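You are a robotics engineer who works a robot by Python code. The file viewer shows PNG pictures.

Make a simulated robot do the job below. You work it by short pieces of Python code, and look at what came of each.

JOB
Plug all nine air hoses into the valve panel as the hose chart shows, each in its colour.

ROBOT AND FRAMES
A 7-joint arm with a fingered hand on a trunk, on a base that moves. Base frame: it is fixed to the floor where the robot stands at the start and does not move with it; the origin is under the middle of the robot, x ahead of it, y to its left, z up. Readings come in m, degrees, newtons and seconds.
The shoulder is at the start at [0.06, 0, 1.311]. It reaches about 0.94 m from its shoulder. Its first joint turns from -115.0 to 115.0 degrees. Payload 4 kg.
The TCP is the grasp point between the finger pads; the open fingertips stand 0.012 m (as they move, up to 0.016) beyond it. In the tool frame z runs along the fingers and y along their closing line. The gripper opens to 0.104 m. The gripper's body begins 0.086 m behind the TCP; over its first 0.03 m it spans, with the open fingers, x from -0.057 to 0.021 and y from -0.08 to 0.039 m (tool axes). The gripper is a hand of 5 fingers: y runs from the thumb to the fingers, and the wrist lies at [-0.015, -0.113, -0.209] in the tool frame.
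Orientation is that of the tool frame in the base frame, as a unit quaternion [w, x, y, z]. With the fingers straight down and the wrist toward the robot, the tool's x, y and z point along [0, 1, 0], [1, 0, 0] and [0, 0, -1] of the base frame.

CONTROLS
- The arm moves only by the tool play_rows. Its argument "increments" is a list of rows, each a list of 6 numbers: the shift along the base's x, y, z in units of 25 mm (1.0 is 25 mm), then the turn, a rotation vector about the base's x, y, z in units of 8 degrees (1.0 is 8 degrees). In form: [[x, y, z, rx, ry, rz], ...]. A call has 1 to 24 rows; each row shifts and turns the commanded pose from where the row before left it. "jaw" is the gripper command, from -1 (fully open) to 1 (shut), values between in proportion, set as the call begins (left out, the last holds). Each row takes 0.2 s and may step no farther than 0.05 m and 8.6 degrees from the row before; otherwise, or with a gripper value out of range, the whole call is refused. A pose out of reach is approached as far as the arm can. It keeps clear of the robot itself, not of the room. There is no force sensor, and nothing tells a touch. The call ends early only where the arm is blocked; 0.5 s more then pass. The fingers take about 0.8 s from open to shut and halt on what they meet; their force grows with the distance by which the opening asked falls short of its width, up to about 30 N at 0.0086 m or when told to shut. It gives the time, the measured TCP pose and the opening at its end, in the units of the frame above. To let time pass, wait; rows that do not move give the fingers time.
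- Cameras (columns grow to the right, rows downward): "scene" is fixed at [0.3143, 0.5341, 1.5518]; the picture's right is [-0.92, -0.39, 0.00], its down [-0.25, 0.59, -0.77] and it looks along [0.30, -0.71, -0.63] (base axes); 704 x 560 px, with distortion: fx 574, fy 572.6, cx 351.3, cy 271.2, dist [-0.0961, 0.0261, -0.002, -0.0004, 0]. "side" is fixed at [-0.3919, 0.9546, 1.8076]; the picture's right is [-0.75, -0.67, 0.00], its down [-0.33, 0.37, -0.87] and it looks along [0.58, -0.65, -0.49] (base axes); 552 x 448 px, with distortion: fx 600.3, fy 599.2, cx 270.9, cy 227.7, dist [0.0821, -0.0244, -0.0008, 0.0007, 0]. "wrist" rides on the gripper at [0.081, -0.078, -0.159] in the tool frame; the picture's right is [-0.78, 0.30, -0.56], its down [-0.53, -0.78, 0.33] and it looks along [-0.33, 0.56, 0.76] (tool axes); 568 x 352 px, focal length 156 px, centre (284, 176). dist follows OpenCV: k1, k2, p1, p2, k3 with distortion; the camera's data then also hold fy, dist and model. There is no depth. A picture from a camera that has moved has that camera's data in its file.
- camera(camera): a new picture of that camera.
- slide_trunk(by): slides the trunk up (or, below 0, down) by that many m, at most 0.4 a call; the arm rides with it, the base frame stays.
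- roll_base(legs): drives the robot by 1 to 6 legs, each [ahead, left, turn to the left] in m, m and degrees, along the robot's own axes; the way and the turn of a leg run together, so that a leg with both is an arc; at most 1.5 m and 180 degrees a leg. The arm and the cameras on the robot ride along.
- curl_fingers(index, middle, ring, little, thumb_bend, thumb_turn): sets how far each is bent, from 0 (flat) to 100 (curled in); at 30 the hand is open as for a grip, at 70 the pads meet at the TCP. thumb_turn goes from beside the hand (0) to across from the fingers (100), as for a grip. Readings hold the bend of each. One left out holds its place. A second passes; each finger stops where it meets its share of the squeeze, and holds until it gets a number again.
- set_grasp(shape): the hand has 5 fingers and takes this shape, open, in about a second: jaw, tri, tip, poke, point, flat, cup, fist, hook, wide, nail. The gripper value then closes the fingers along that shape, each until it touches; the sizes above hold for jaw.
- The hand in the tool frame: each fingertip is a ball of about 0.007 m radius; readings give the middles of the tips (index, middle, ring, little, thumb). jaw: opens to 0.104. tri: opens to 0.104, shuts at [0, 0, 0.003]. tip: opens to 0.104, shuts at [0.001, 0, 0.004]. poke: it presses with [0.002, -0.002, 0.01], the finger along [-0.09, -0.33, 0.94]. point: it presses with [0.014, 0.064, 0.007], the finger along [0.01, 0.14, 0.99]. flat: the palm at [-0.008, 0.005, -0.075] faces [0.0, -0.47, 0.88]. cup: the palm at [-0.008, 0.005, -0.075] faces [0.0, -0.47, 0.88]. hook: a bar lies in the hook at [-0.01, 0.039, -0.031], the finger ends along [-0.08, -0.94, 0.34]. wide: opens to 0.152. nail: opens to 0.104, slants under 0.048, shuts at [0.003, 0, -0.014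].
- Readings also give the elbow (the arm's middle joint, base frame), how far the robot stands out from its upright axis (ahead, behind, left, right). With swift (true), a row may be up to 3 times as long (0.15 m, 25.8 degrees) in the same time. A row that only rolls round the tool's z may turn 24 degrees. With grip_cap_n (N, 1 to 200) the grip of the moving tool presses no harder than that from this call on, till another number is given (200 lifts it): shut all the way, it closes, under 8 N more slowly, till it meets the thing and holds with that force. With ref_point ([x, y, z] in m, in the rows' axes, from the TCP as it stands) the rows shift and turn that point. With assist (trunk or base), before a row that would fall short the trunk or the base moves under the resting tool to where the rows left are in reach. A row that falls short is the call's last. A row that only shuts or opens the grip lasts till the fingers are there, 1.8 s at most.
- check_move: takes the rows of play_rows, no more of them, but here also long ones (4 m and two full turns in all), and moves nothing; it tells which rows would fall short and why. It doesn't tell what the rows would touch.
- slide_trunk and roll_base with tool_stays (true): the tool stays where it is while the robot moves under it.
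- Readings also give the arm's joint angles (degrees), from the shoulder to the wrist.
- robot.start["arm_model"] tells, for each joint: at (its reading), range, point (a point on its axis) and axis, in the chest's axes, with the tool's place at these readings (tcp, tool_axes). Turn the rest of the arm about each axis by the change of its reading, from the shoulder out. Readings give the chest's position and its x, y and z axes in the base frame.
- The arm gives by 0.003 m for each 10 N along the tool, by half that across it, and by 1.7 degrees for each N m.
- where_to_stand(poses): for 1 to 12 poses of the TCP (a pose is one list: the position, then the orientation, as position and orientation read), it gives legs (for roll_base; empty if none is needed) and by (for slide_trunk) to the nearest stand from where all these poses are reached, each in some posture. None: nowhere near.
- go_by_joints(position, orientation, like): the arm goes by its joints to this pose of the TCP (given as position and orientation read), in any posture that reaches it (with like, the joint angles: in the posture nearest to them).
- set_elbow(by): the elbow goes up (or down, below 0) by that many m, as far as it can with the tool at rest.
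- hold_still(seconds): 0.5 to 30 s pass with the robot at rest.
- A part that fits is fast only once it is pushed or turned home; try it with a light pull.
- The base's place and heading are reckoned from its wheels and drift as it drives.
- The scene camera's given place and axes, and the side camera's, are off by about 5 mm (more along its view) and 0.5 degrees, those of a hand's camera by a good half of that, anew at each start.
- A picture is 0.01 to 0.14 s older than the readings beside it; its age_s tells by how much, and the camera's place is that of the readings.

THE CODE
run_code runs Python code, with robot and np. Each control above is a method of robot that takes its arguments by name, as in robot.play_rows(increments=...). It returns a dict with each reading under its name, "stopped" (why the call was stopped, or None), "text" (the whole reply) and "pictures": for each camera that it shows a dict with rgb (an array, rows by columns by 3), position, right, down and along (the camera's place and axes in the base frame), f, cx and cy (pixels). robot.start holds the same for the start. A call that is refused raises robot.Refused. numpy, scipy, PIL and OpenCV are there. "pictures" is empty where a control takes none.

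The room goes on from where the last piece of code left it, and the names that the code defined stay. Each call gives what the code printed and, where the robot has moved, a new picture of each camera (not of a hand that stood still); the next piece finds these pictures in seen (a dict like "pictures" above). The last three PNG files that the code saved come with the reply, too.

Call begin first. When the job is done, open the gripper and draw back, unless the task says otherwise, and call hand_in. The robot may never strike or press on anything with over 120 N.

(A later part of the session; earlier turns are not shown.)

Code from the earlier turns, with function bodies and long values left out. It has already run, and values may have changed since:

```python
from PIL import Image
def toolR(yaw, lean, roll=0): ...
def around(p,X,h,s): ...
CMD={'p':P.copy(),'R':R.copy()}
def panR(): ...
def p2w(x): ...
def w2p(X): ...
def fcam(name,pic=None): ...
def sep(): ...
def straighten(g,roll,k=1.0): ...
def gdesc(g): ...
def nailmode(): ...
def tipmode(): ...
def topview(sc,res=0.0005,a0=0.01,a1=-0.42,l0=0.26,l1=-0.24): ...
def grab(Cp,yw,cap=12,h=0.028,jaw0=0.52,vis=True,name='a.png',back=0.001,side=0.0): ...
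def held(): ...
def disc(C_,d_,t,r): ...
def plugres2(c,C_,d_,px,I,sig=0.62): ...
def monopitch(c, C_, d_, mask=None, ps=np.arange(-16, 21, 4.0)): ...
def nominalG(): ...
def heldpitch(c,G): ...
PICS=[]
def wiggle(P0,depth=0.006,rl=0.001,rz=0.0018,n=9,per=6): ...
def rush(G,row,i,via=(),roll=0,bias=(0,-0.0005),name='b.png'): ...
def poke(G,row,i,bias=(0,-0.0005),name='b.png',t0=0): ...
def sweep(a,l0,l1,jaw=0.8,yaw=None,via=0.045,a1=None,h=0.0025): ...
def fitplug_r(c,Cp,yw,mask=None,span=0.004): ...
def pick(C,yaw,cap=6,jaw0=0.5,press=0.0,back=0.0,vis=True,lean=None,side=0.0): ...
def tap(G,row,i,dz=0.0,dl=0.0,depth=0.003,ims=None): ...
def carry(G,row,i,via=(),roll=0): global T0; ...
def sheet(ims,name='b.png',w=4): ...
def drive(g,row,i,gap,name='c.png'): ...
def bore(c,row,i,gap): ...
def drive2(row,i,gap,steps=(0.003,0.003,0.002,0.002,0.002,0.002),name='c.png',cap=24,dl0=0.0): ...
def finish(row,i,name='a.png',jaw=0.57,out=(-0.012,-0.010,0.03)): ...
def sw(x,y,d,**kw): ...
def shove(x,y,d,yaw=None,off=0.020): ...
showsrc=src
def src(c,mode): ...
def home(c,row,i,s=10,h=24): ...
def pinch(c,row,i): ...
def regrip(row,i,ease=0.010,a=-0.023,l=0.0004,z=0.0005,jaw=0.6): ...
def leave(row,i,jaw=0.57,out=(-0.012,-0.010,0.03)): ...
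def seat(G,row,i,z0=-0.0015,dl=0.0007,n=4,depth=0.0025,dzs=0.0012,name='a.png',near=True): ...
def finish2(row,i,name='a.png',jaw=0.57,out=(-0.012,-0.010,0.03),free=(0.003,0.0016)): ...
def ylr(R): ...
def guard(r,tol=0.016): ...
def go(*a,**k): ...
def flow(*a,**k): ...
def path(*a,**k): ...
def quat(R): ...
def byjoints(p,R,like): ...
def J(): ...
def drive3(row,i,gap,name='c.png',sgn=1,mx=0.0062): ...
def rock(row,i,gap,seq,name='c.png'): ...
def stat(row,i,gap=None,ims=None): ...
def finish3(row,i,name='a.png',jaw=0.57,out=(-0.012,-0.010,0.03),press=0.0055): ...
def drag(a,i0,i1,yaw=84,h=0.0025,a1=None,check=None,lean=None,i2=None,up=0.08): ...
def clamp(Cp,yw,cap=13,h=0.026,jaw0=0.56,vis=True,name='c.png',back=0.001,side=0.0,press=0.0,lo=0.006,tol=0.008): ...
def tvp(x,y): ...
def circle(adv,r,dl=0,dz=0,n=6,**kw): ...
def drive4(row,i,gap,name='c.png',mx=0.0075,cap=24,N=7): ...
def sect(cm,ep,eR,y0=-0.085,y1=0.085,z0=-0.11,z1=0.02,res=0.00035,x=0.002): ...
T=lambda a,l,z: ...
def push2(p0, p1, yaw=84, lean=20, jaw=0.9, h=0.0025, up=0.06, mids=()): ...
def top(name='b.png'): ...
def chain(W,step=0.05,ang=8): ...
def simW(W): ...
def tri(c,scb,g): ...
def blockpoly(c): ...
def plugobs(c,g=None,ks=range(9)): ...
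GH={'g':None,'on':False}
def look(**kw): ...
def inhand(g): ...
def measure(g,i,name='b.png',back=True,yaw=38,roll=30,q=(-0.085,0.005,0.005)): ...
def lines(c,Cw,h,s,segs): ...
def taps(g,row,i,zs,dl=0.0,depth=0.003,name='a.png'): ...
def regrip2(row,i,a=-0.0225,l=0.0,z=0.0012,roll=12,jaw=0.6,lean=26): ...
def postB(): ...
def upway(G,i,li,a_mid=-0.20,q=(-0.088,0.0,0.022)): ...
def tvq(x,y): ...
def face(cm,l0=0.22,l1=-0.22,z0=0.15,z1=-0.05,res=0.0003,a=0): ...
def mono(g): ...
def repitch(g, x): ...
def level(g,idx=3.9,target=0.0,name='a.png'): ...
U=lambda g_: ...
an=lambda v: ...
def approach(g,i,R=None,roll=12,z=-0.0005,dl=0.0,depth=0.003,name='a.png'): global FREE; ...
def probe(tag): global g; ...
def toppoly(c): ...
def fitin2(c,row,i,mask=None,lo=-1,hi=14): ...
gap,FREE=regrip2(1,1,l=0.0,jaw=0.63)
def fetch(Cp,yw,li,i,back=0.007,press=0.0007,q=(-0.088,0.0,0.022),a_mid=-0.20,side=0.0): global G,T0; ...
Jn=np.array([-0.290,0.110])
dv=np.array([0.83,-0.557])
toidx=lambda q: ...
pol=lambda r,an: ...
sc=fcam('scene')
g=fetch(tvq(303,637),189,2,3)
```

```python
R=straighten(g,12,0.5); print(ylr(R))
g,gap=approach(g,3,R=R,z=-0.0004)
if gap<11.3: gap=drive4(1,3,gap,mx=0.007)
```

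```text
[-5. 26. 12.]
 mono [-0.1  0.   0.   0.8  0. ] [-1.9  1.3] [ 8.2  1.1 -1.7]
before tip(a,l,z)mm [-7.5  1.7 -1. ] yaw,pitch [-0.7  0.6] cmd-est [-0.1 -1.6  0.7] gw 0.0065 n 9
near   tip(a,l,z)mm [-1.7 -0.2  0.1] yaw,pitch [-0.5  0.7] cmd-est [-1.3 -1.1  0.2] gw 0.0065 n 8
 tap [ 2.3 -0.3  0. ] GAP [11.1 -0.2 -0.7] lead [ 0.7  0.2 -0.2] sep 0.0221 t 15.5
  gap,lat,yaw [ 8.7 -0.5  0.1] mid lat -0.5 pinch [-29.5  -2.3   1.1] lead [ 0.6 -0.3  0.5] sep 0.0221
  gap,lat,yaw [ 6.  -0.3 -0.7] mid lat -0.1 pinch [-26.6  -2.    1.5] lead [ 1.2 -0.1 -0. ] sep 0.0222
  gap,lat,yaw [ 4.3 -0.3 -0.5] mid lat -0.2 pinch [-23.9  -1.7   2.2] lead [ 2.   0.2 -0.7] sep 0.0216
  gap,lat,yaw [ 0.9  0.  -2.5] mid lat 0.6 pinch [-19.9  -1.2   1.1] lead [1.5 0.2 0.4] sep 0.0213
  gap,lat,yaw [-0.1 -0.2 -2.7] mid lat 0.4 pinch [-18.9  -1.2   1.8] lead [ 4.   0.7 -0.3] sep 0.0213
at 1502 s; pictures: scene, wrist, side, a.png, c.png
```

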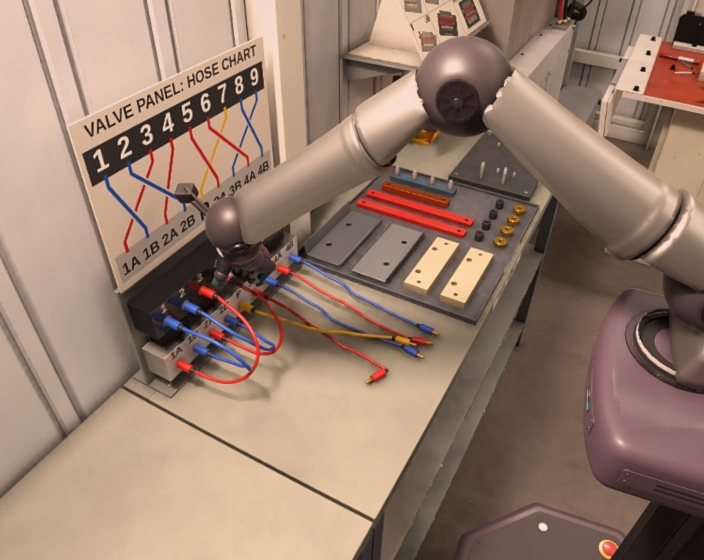

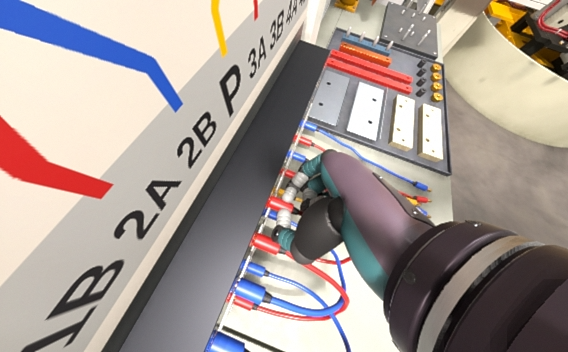

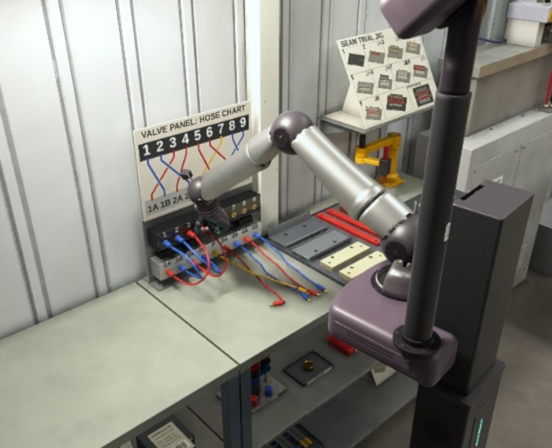

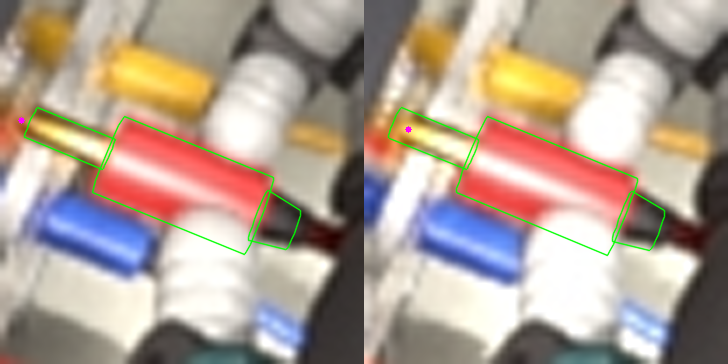

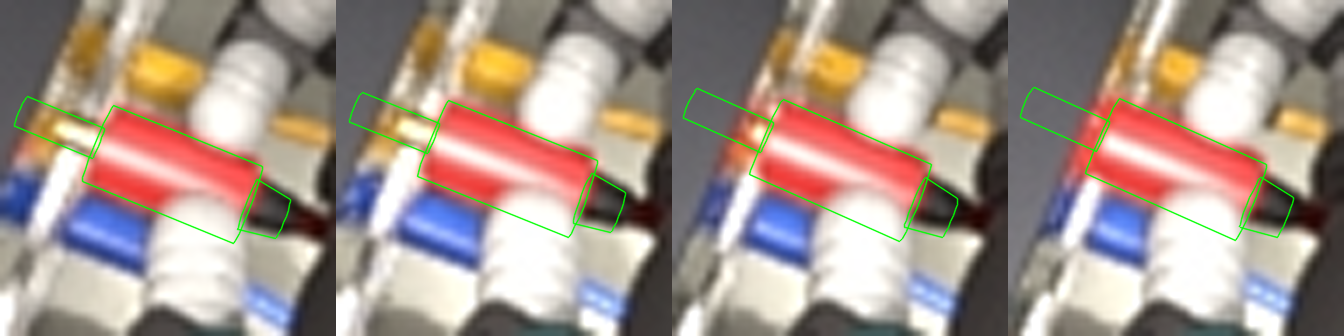

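```python
finish3(1,3,out=(-0.012,-0.005,0.03),jaw=0.62); GH.update(on=False,g=None)
go(CMD['p']+panR()@[-0.06,-0.02,0.05])
tipmode(); postB()
Jn=np.array([-0.291,-0.029]); dv=np.array([1.0,0.0])
push2(pol(0.037,40),pol(0.033,152),yaw=84,lean=25,jaw=0.98,mids=[pol(0.035,60),pol(0.034,85),pol(0.033,110),pol(0.033,132)]); print(J())
go(p2w([-0.28,-0.15,0.14]),toolR(84,30),pad=1); print(J())
sc=fcam('scene'); Image.fromarray(topview(sc)).save('b.png')
```

```text
press  gap,lat,yaw [-0.3 -0.3 -2.6] mid lat 0.2 pinch [-18.7  -1.3   1.9] lead [ 4.2  0.8 -0.4] sep 0.0213
 pull   gap,lat,yaw [-0.4 -0.3 -2.7] mid lat 0.3 pinch [-22.9  -1.6   2.3] lead [-4.1 -0.2 -0.8] sep 0.0221
   free: gap [-1.5 -0.  -0.9] 8
joints [96.1, 57.2, 80.4, 113.8, -25.5, 27.5, 1.5]
[ 62.  61.  34. 126. -33. -22.  -1.]
[ 99.  69.  71. 112. -40.  27.  -5.]
at 1535 s; pictures: scene, wrist, side, a.png, b.png
```

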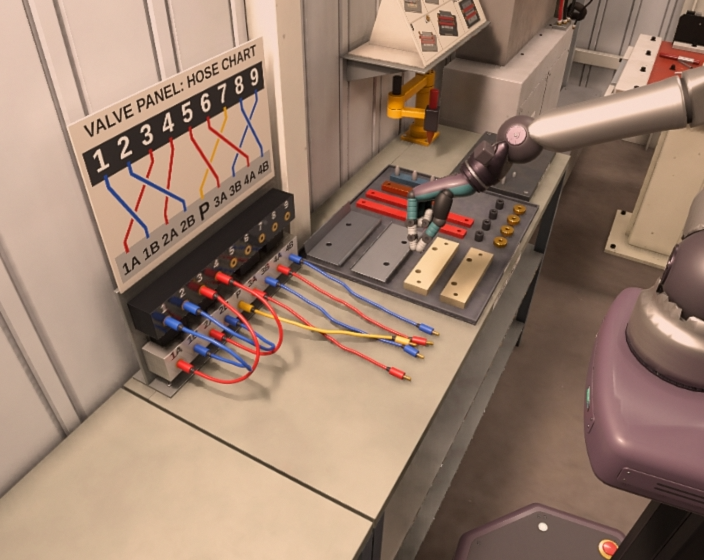

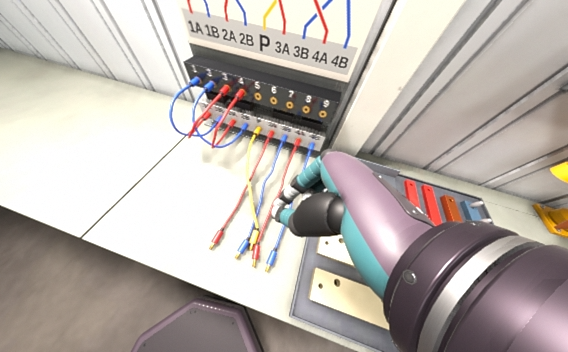

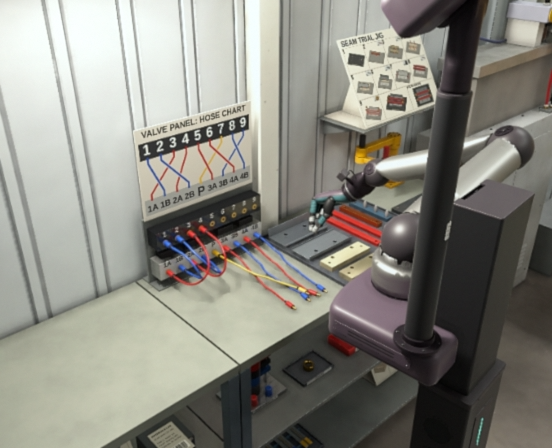

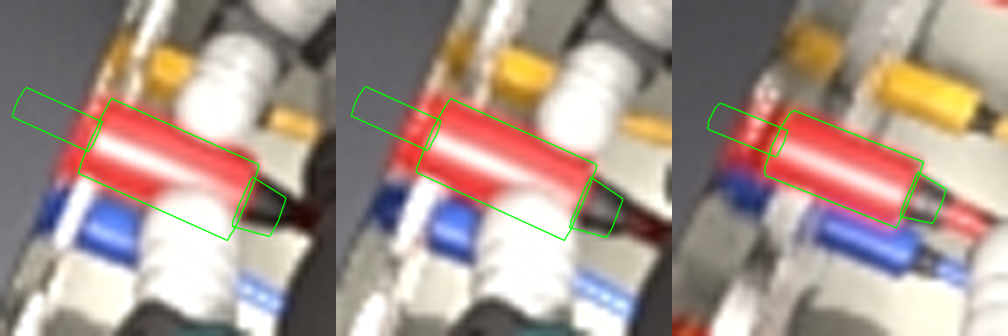

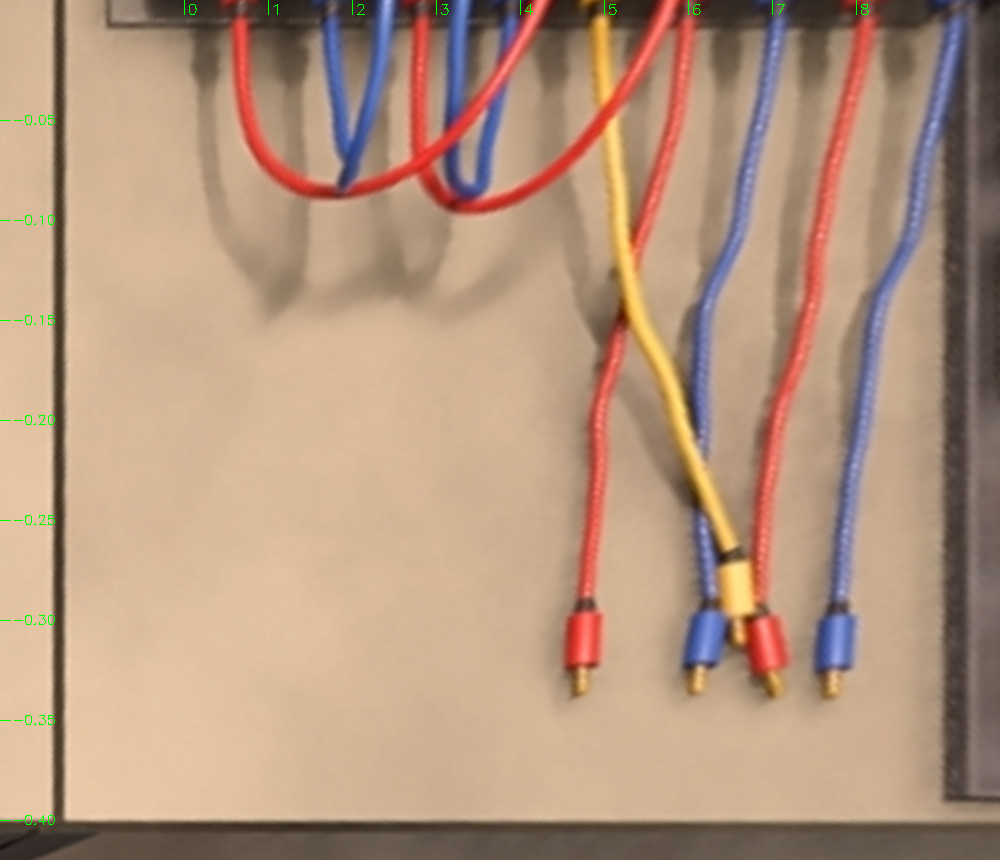

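```python
nailmode()
g=fetch(tvq(584,638),172,5,4)
```

```text
[ 64.  97.  71.  83. -49.  76. -66.]
 refit [-2.3  1.4  0. ] -0.5 1.62
 low refit [-0.5 -0.3  0. ] 1.6 1.9
 pick err [ 0.7  1.  -0.1]
 at bench: mid-plug mm [ 7.7 -0.4  1.6] cmd-est [-1.7 -0.2 -1.4]
 closed [ 0.0043  0.0099 -0.0126] [ 0.0028 -0.013  -0.0161] plug-MID (f,l,u) [ 7.3  0.5 -1.3]
 gripped sep 0.0229 fit [-0.2 -1.3  0.   2.7  0. ]
[ 32.  52.  30.  85. -28.  28.  72.]
 2view [ 0.4  0.5  1.3  5.  10.4] in hand [ 0.3 10.2] [7.5 0.6 0. ] t 7.8 sep 0.0229
 2view [0.1 0.1 0.2 0.1 0.2] in hand [-0.1 10.4] [7.5 0.8 0.2] t 10.3 sep 0.0218
at 1558 s; pictures: scene, wrist, side, c.png, b.png
```

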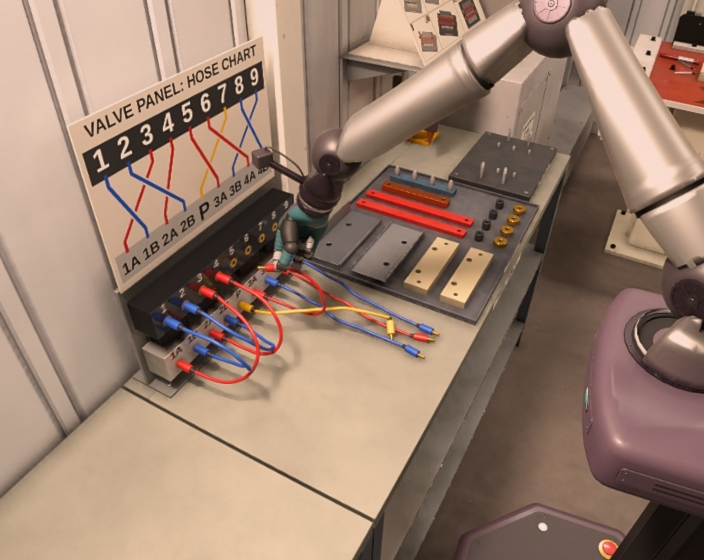

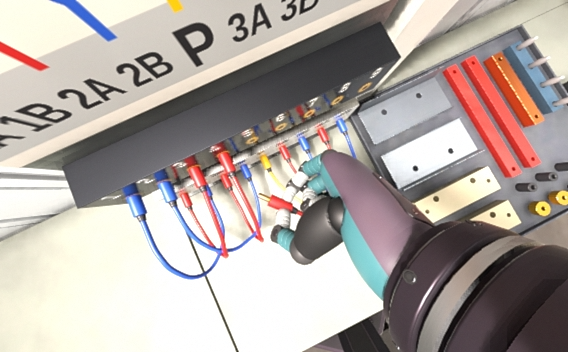

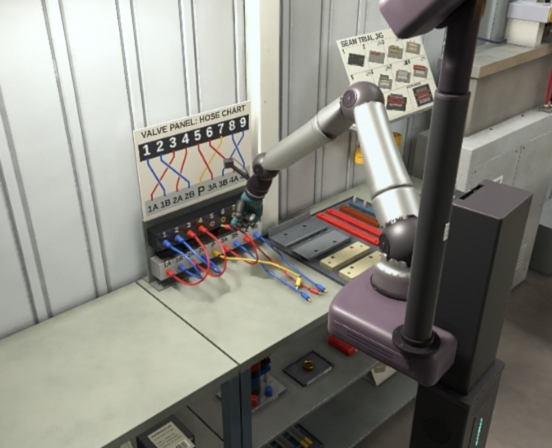

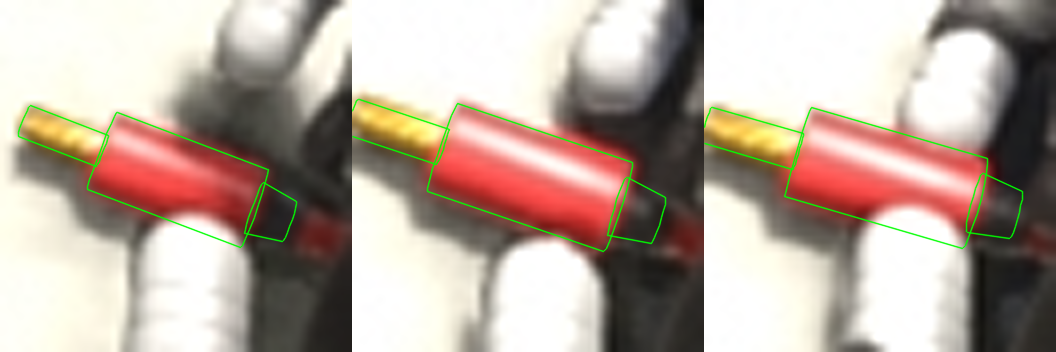

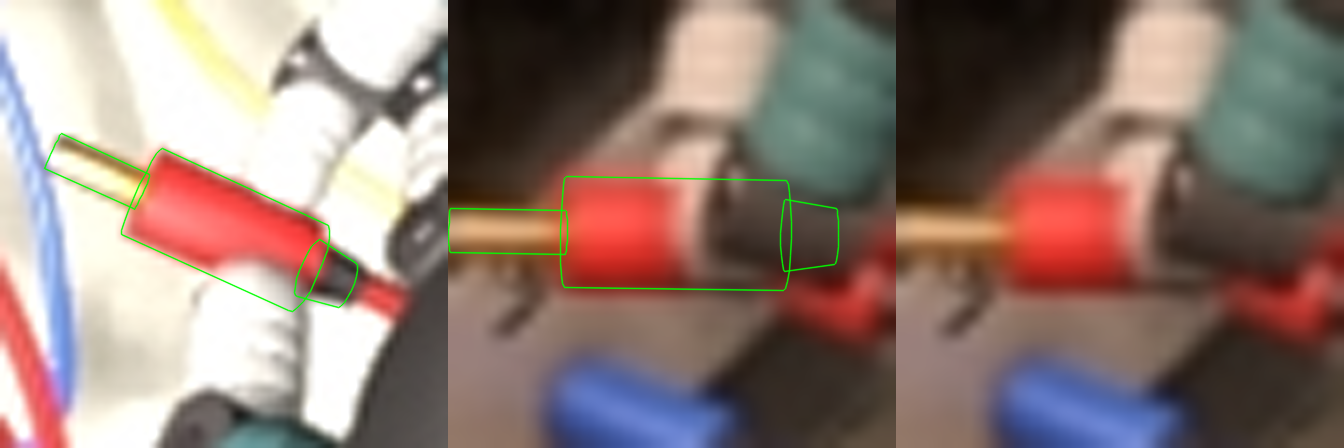

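```python
R=straighten(g,12,0.75); print(ylr(R))
g,gap=approach(g,4,R=R,z=-0.0002); print('cam',np.round(w2p(PICS[-1]['position'])*1000))
```

```text
[-6. 18. 12.]
 mono [ 0.3 -0.1  0.  -1.6  0. ] [-1.8 10.4] [7.8 0.7 0.2]
before tip(a,l,z)mm [-4.8 -1.8  0.1] yaw,pitch [-2.3  2.3] cmd-est [-2.2 -0.1  0.3] gw 0.0067 n 9
near   tip(a,l,z)mm [-4.1 -0.3  0.2] yaw,pitch [-1.7  2.4] cmd-est [-1.4  0.7  0.1] gw 0.0066 n 9
 tap [ 3.2 -0.9  0.2] GAP [10.4 -0.8 -2.9] lead [-0.2  0.8 -0.2] sep 0.0217 t 17.7
cam [ -0.  36. 271.]
at 1566 s; pictures: scene, wrist, side, a.png
```

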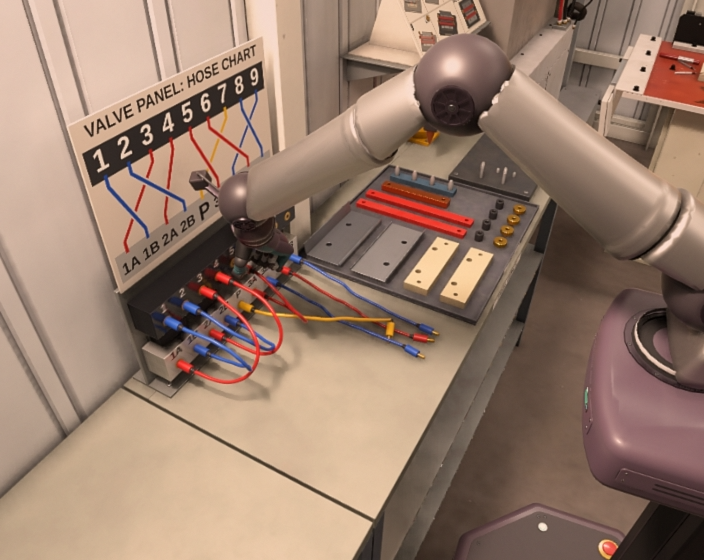

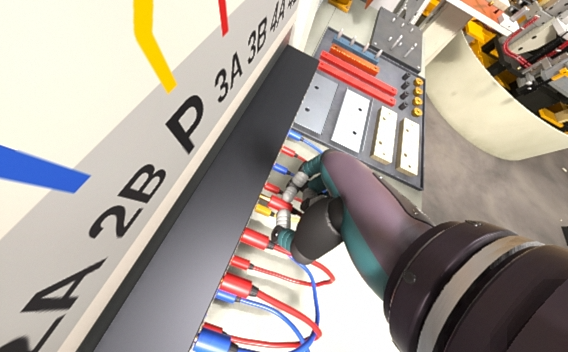

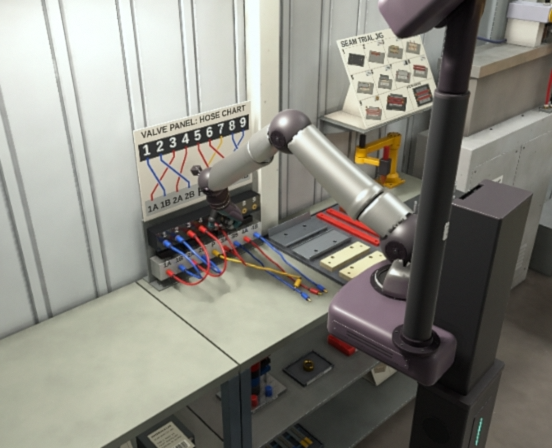

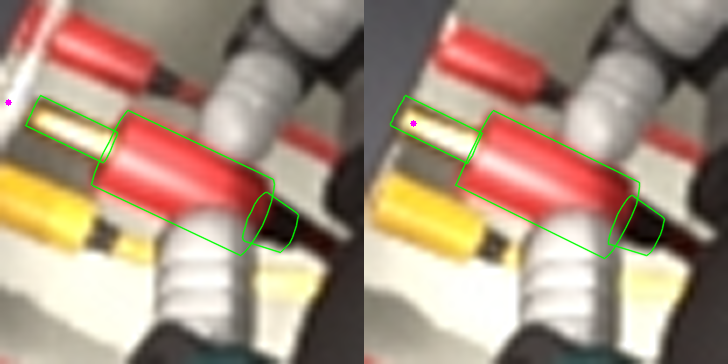

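```python
go(CMD['p']+panR()@[0.0015,0.0003,0.0008],pad=0)
gap=drive4(1,4,gap-1.2,mx=0.007); print('cam',np.round(w2p(PICS[-1]['position'])*1000))
```

```text
gap,lat,yaw [ 4.8  0.7 -2. ] mid lat 1.3 pinch [-27.7   0.4   2.2] lead [-0.8  0.  -1.4] sep 0.0219
  gap,lat,yaw [-0.3  0.5 -2.4] mid lat 1.1 pinch [-24.6   0.2   0.2] lead [-0.5  0.8  0.6] sep 0.0216
cam [  6.  38. 272.]
at 1569 s; pictures: scene, wrist, side, c.png
```

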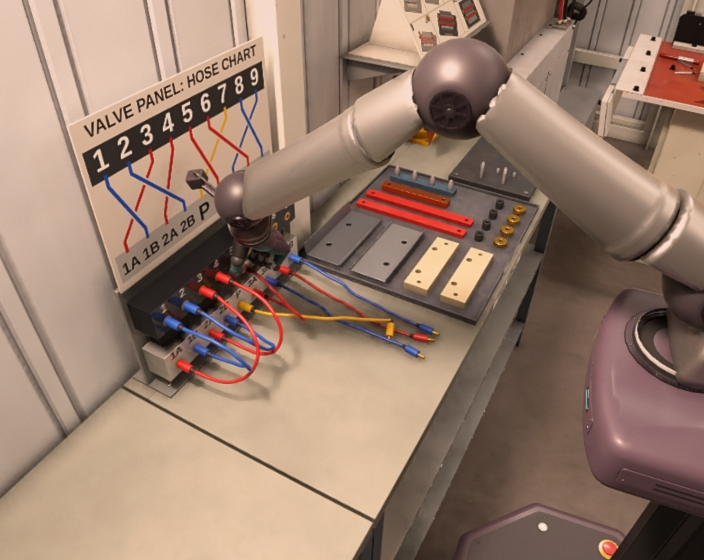

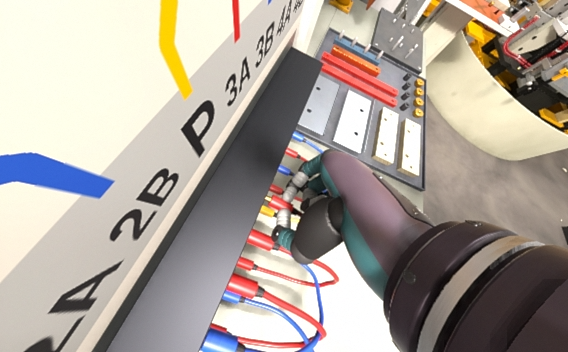

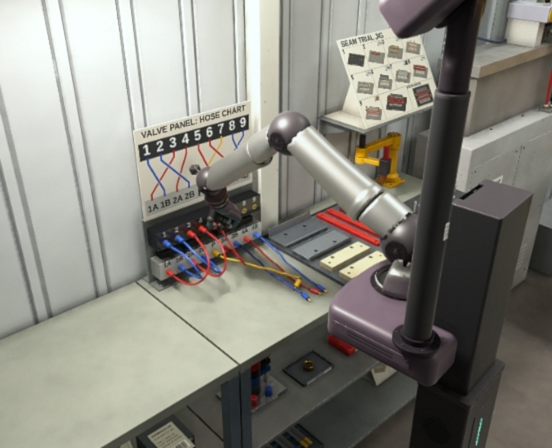

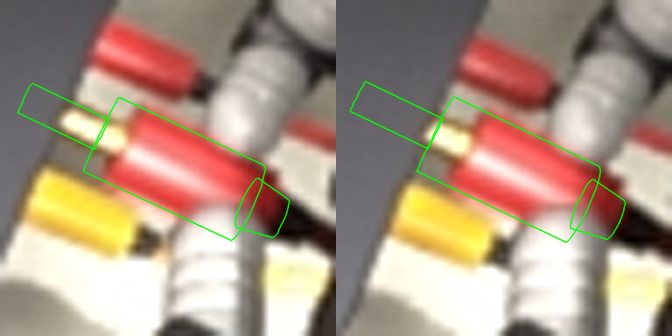

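```python
def more(row,i,n=3,mx=0.0065,r=0.0013,name='c.png'):
    ims=[]
    for k in range(n):
        c=PICS[-1]; ld=(CMD['p']-c['ep'])@panR()-FREE; adv=float(np.clip(mx-ld[0],0,0.003))
        if adv<0.0015: r=min(r+0.0005,0.0028)
        circle(adv,r,dl=0.1*adv,jaw=1,grip_cap_n=24); c=look(); PICS.append(c)
        print('  pinch',np.round(pinch(c,row,i)*1000,1),'lead',np.round(((CMD['p']-c['ep'])@panR()-FREE)*1000,1),'sep',round(sep(),4),'cam a',round(w2p(c['position'])[0]*1000)); ims.append(home(c,row,i,s=7))
        if w2p(c['position'])[0]>0.021: break
    Image.fromarray(np.hstack(ims)).save(name)
more(1,4,3)
```

```text
pinch [-22.4  -0.7   0.4] lead [1.7 1.3 0.2] sep 0.022 cam a 9
  pinch [-21.2   0.4   1.4] lead [ 3.5  0.5 -0.7] sep 0.022 cam a 10
  pinch [-19.2   1.1   0.9] lead [ 4.5  0.1 -0.2] sep 0.0211 cam a 12
at 1574 s; pictures: scene, wrist, side, c.png
```

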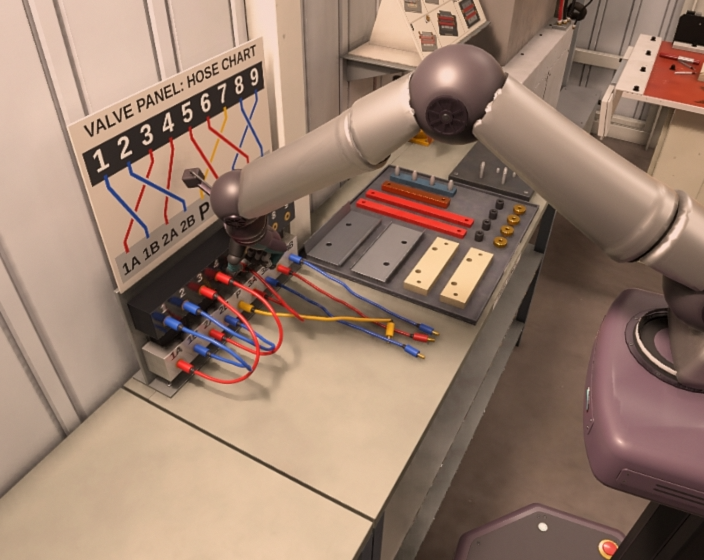

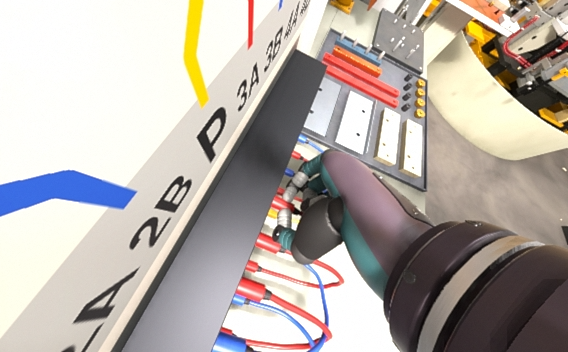

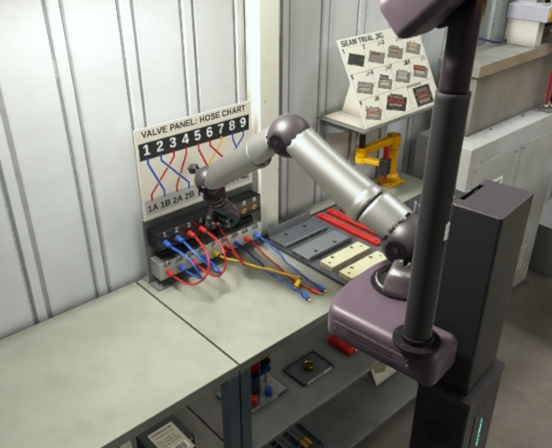

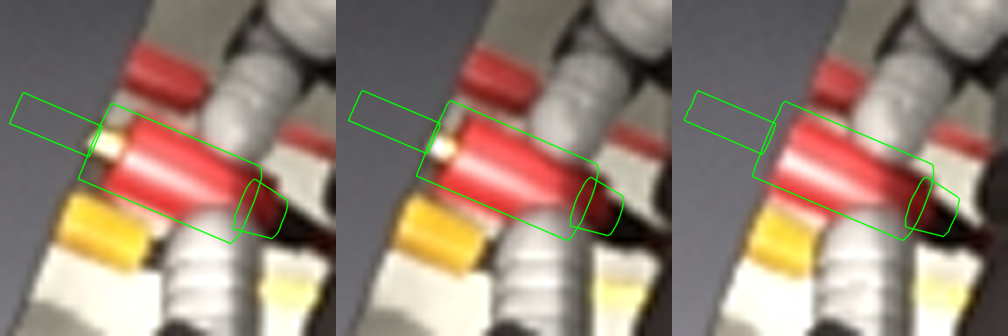

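```python
more(1,4,2)
```

```text
pinch [-19.    0.3   1.2] lead [ 6.3  1.1 -0.5] sep 0.021 cam a 12
  pinch [-19.    0.2   1.3] lead [ 6.5  1.2 -0.6] sep 0.021 cam a 12
at 1578 s; pictures: scene, wrist, side, c.png
```

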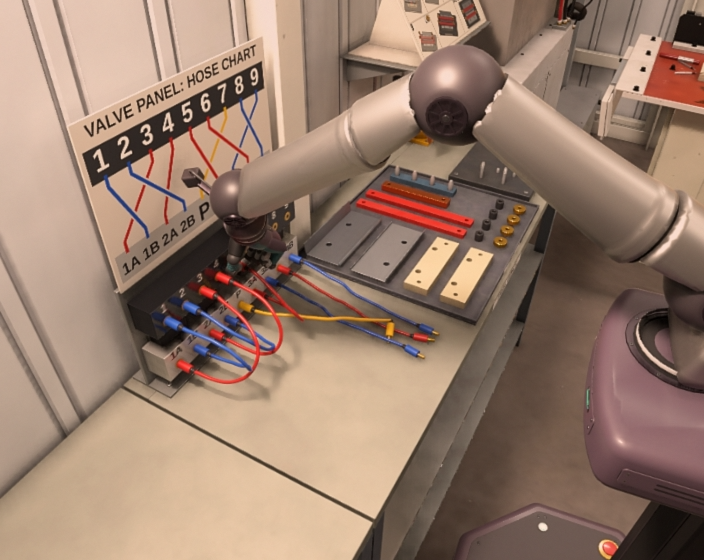

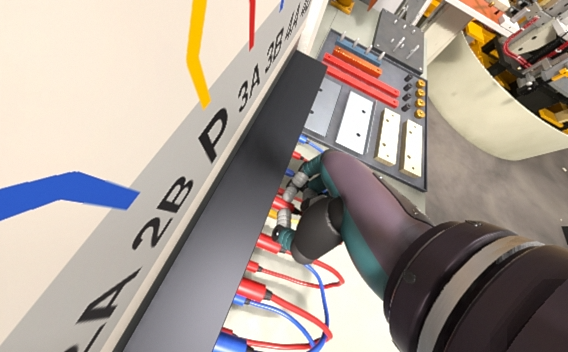

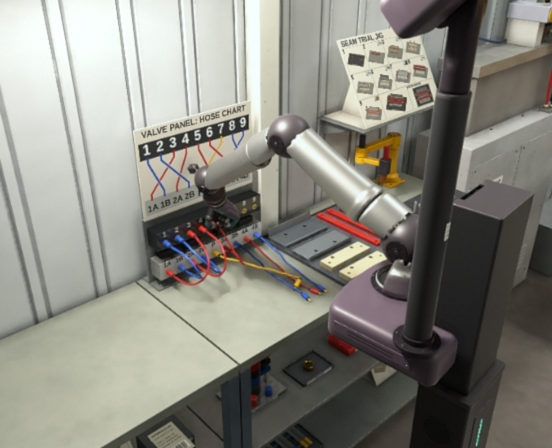

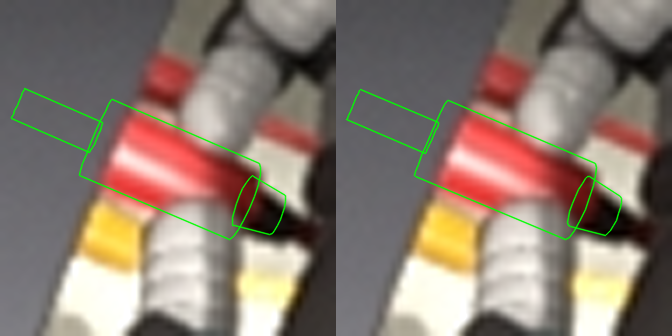

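```python
gap,FREE=regrip2(1,4,a=-0.0165,l=0.0,jaw=0.63)
if gap>1.5: gap=drive4(1,4,gap,mx=0.007)
```

```text
open pinch [-18.3  -0.1   0.1]
  open pinch [-17.1   0.4   3. ]
  open pinch [-16.9   0.7   2.2]
  gap,lat,yaw [-1.1  0.4 -3.8] mid lat 1.1 pinch [-17.4   0.4   2. ] lead [ 0.3  0.8 -1.4] sep 0.0245
at 1584 s; pictures: scene, wrist, side, b.png
```

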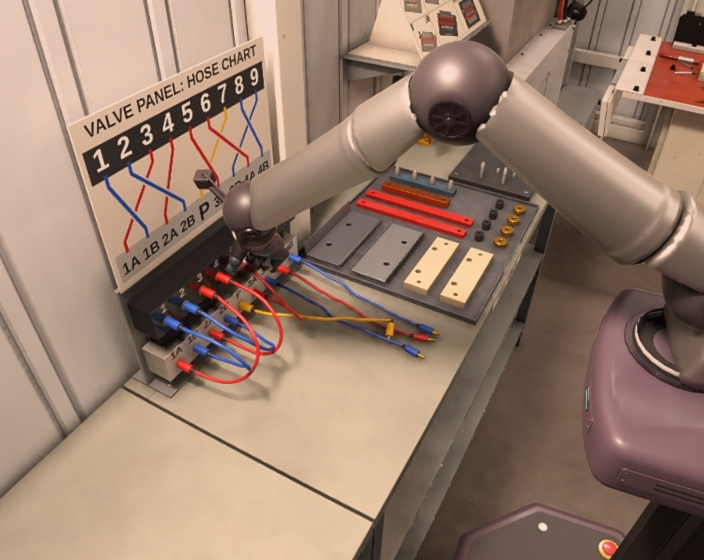

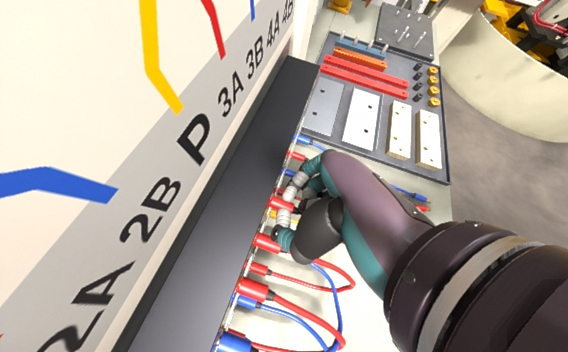

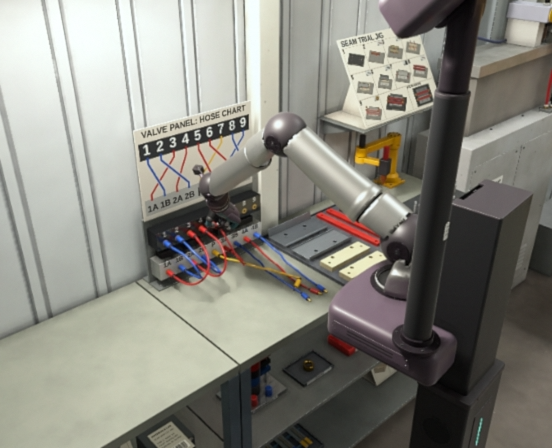

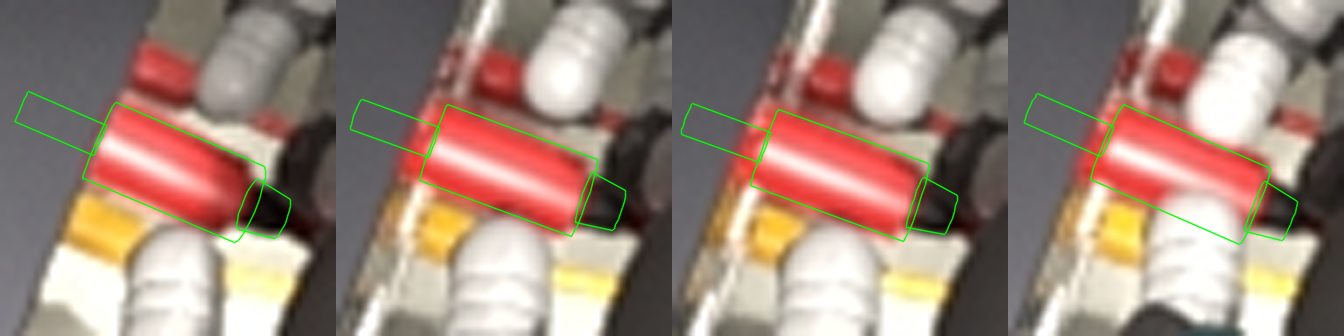

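```python
finish3(1,4,out=(-0.012,-0.005,0.03),jaw=0.62); GH.update(on=False,g=None)
go(CMD['p']+panR()@[-0.06,-0.02,0.05])
tipmode(); postB()
go(p2w([-0.30,-0.2,0.17]),toolR(84,30),pad=1); print(J())
sc=fcam('scene'); Image.fromarray(topview(sc)).save('b.png')
c=look(); Image.fromarray(np.hstack([around(sc,p2w([-0.24,-0.11,-0.03]),70,4),around(fcam('side'),p2w([-0.24,-0.11,-0.03]),56,5)])).save('c.png')
```

```text
press  gap,lat,yaw [-1.7  0.  -4. ] mid lat 0.8 pinch [-16.4   0.1   1.2] lead [ 4.5  1.1 -0.6] sep 0.0233
 pull   gap,lat,yaw [-0.5 -0.2  0.2] mid lat -0.2 pinch [-20.8  -1.5  -1. ] lead [-2.7  2.1  1.7] sep 0.0235
   free: gap [-0.6  0.1  0.6] 8
joints [96.1, 57.2, 80.6, 113.5, -25.3, 28.0, 1.5]
[106.  68.  74. 108. -31.  35. -15.]
at 1604 s; pictures: scene, wrist, side, a.png, b.png, c.png
```

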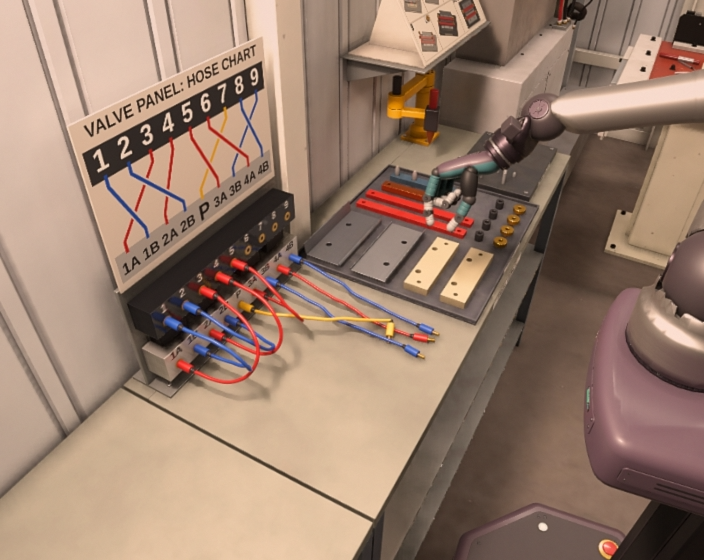

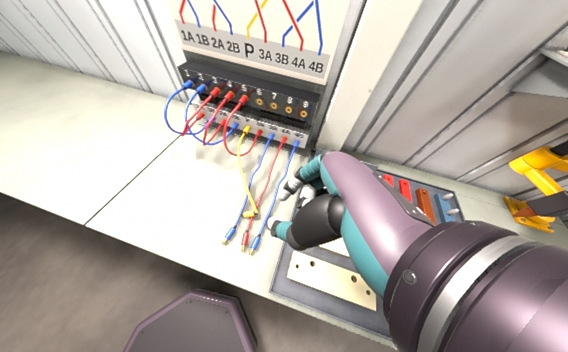

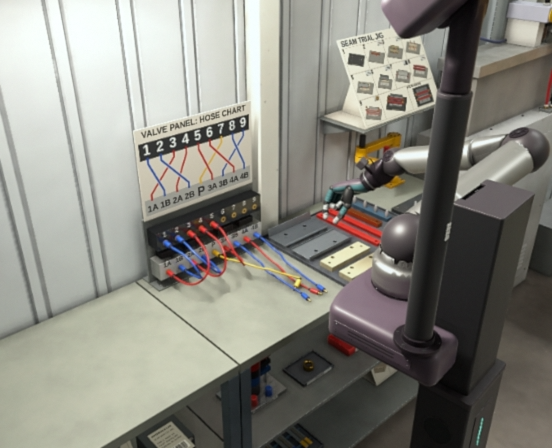

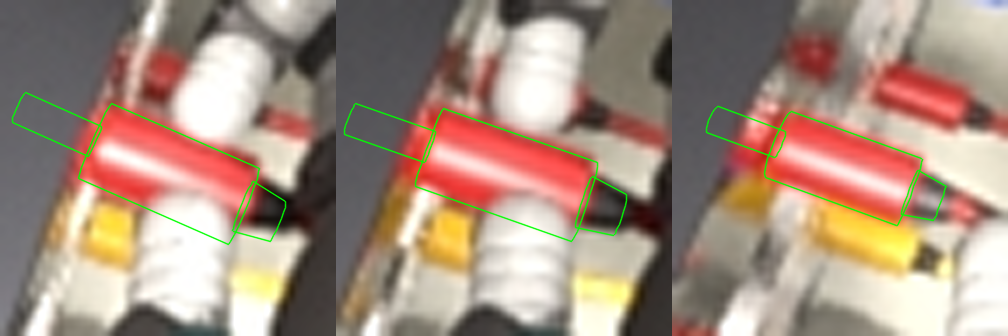

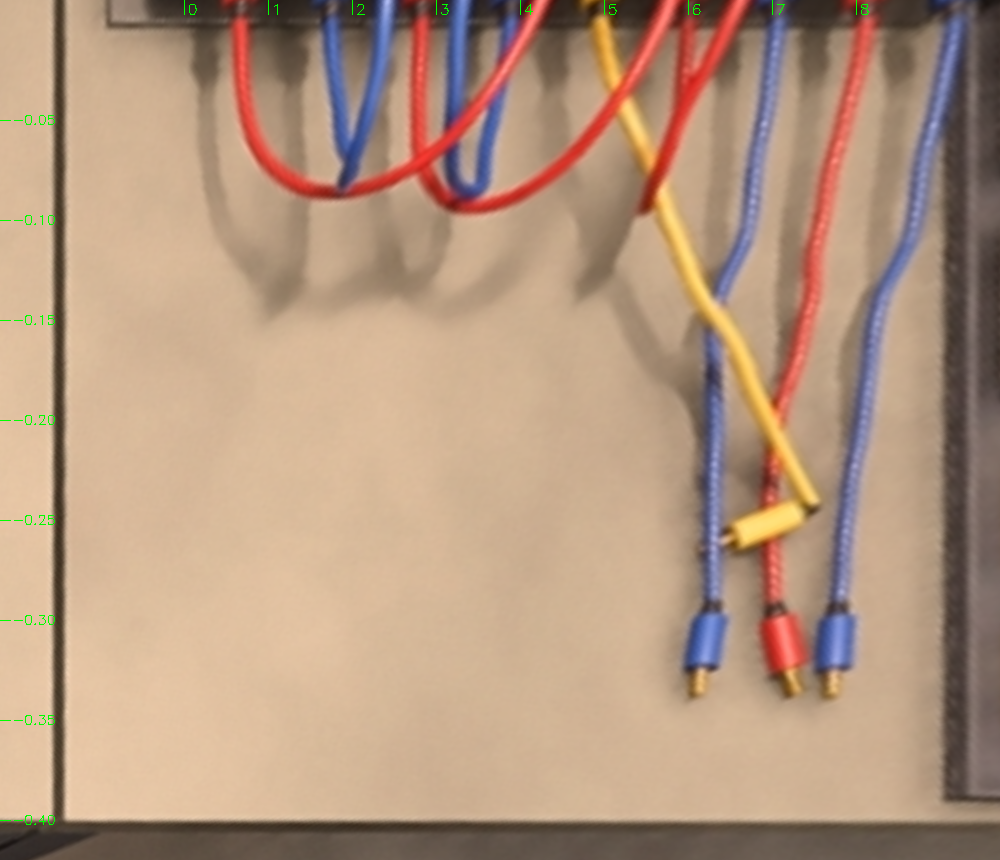

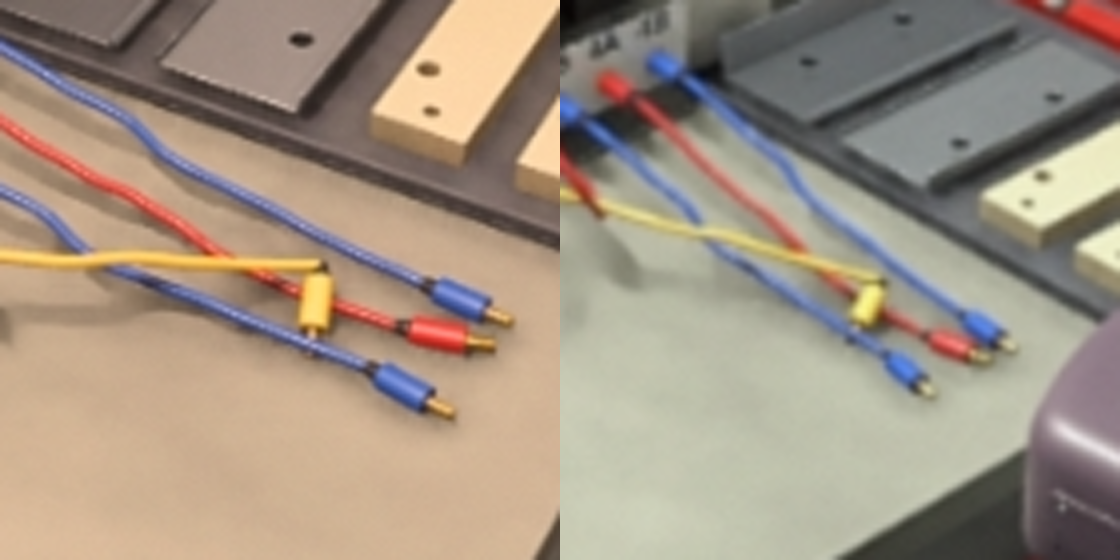

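```python
go(p2w([-0.28,-0.15,0.14]),toolR(84,30),pad=1); sc=fcam('scene'); Image.fromarray(topview(sc)).save('b.png')
showsrc('push2'); showsrc('fetch'); showsrc('tvq'); showsrc('topview')
```

```text
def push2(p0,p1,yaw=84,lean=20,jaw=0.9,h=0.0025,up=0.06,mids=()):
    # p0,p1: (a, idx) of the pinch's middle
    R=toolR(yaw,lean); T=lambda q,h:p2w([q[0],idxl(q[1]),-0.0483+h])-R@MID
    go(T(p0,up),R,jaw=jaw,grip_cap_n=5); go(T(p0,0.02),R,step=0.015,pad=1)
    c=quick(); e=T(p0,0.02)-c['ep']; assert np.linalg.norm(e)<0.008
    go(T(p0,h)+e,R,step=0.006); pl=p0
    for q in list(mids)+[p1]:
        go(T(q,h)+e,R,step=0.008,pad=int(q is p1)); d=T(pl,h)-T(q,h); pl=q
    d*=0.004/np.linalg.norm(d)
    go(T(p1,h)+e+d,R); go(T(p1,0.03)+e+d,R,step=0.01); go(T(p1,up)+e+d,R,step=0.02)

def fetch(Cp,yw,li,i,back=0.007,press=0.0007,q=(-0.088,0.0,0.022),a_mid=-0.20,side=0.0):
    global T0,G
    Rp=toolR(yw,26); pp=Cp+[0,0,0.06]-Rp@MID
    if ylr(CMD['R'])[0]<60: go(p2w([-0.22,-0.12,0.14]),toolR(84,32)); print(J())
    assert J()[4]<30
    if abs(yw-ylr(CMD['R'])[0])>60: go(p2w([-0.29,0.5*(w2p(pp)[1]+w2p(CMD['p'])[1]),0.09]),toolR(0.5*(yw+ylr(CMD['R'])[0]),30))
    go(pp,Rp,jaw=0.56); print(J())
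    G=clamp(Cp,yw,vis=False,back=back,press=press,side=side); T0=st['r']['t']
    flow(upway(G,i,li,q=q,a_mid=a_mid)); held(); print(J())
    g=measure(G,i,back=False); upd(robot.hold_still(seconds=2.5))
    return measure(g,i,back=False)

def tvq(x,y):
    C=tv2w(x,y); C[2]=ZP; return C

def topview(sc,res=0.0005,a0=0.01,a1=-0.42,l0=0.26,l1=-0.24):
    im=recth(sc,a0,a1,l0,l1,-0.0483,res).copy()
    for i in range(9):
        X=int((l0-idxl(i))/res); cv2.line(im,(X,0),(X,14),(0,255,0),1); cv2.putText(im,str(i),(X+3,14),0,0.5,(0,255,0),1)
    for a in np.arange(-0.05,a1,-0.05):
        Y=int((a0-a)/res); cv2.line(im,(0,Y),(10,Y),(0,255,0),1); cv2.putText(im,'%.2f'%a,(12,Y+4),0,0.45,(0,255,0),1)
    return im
at 1605 s; pictures: scene, wrist, side, b.png
```

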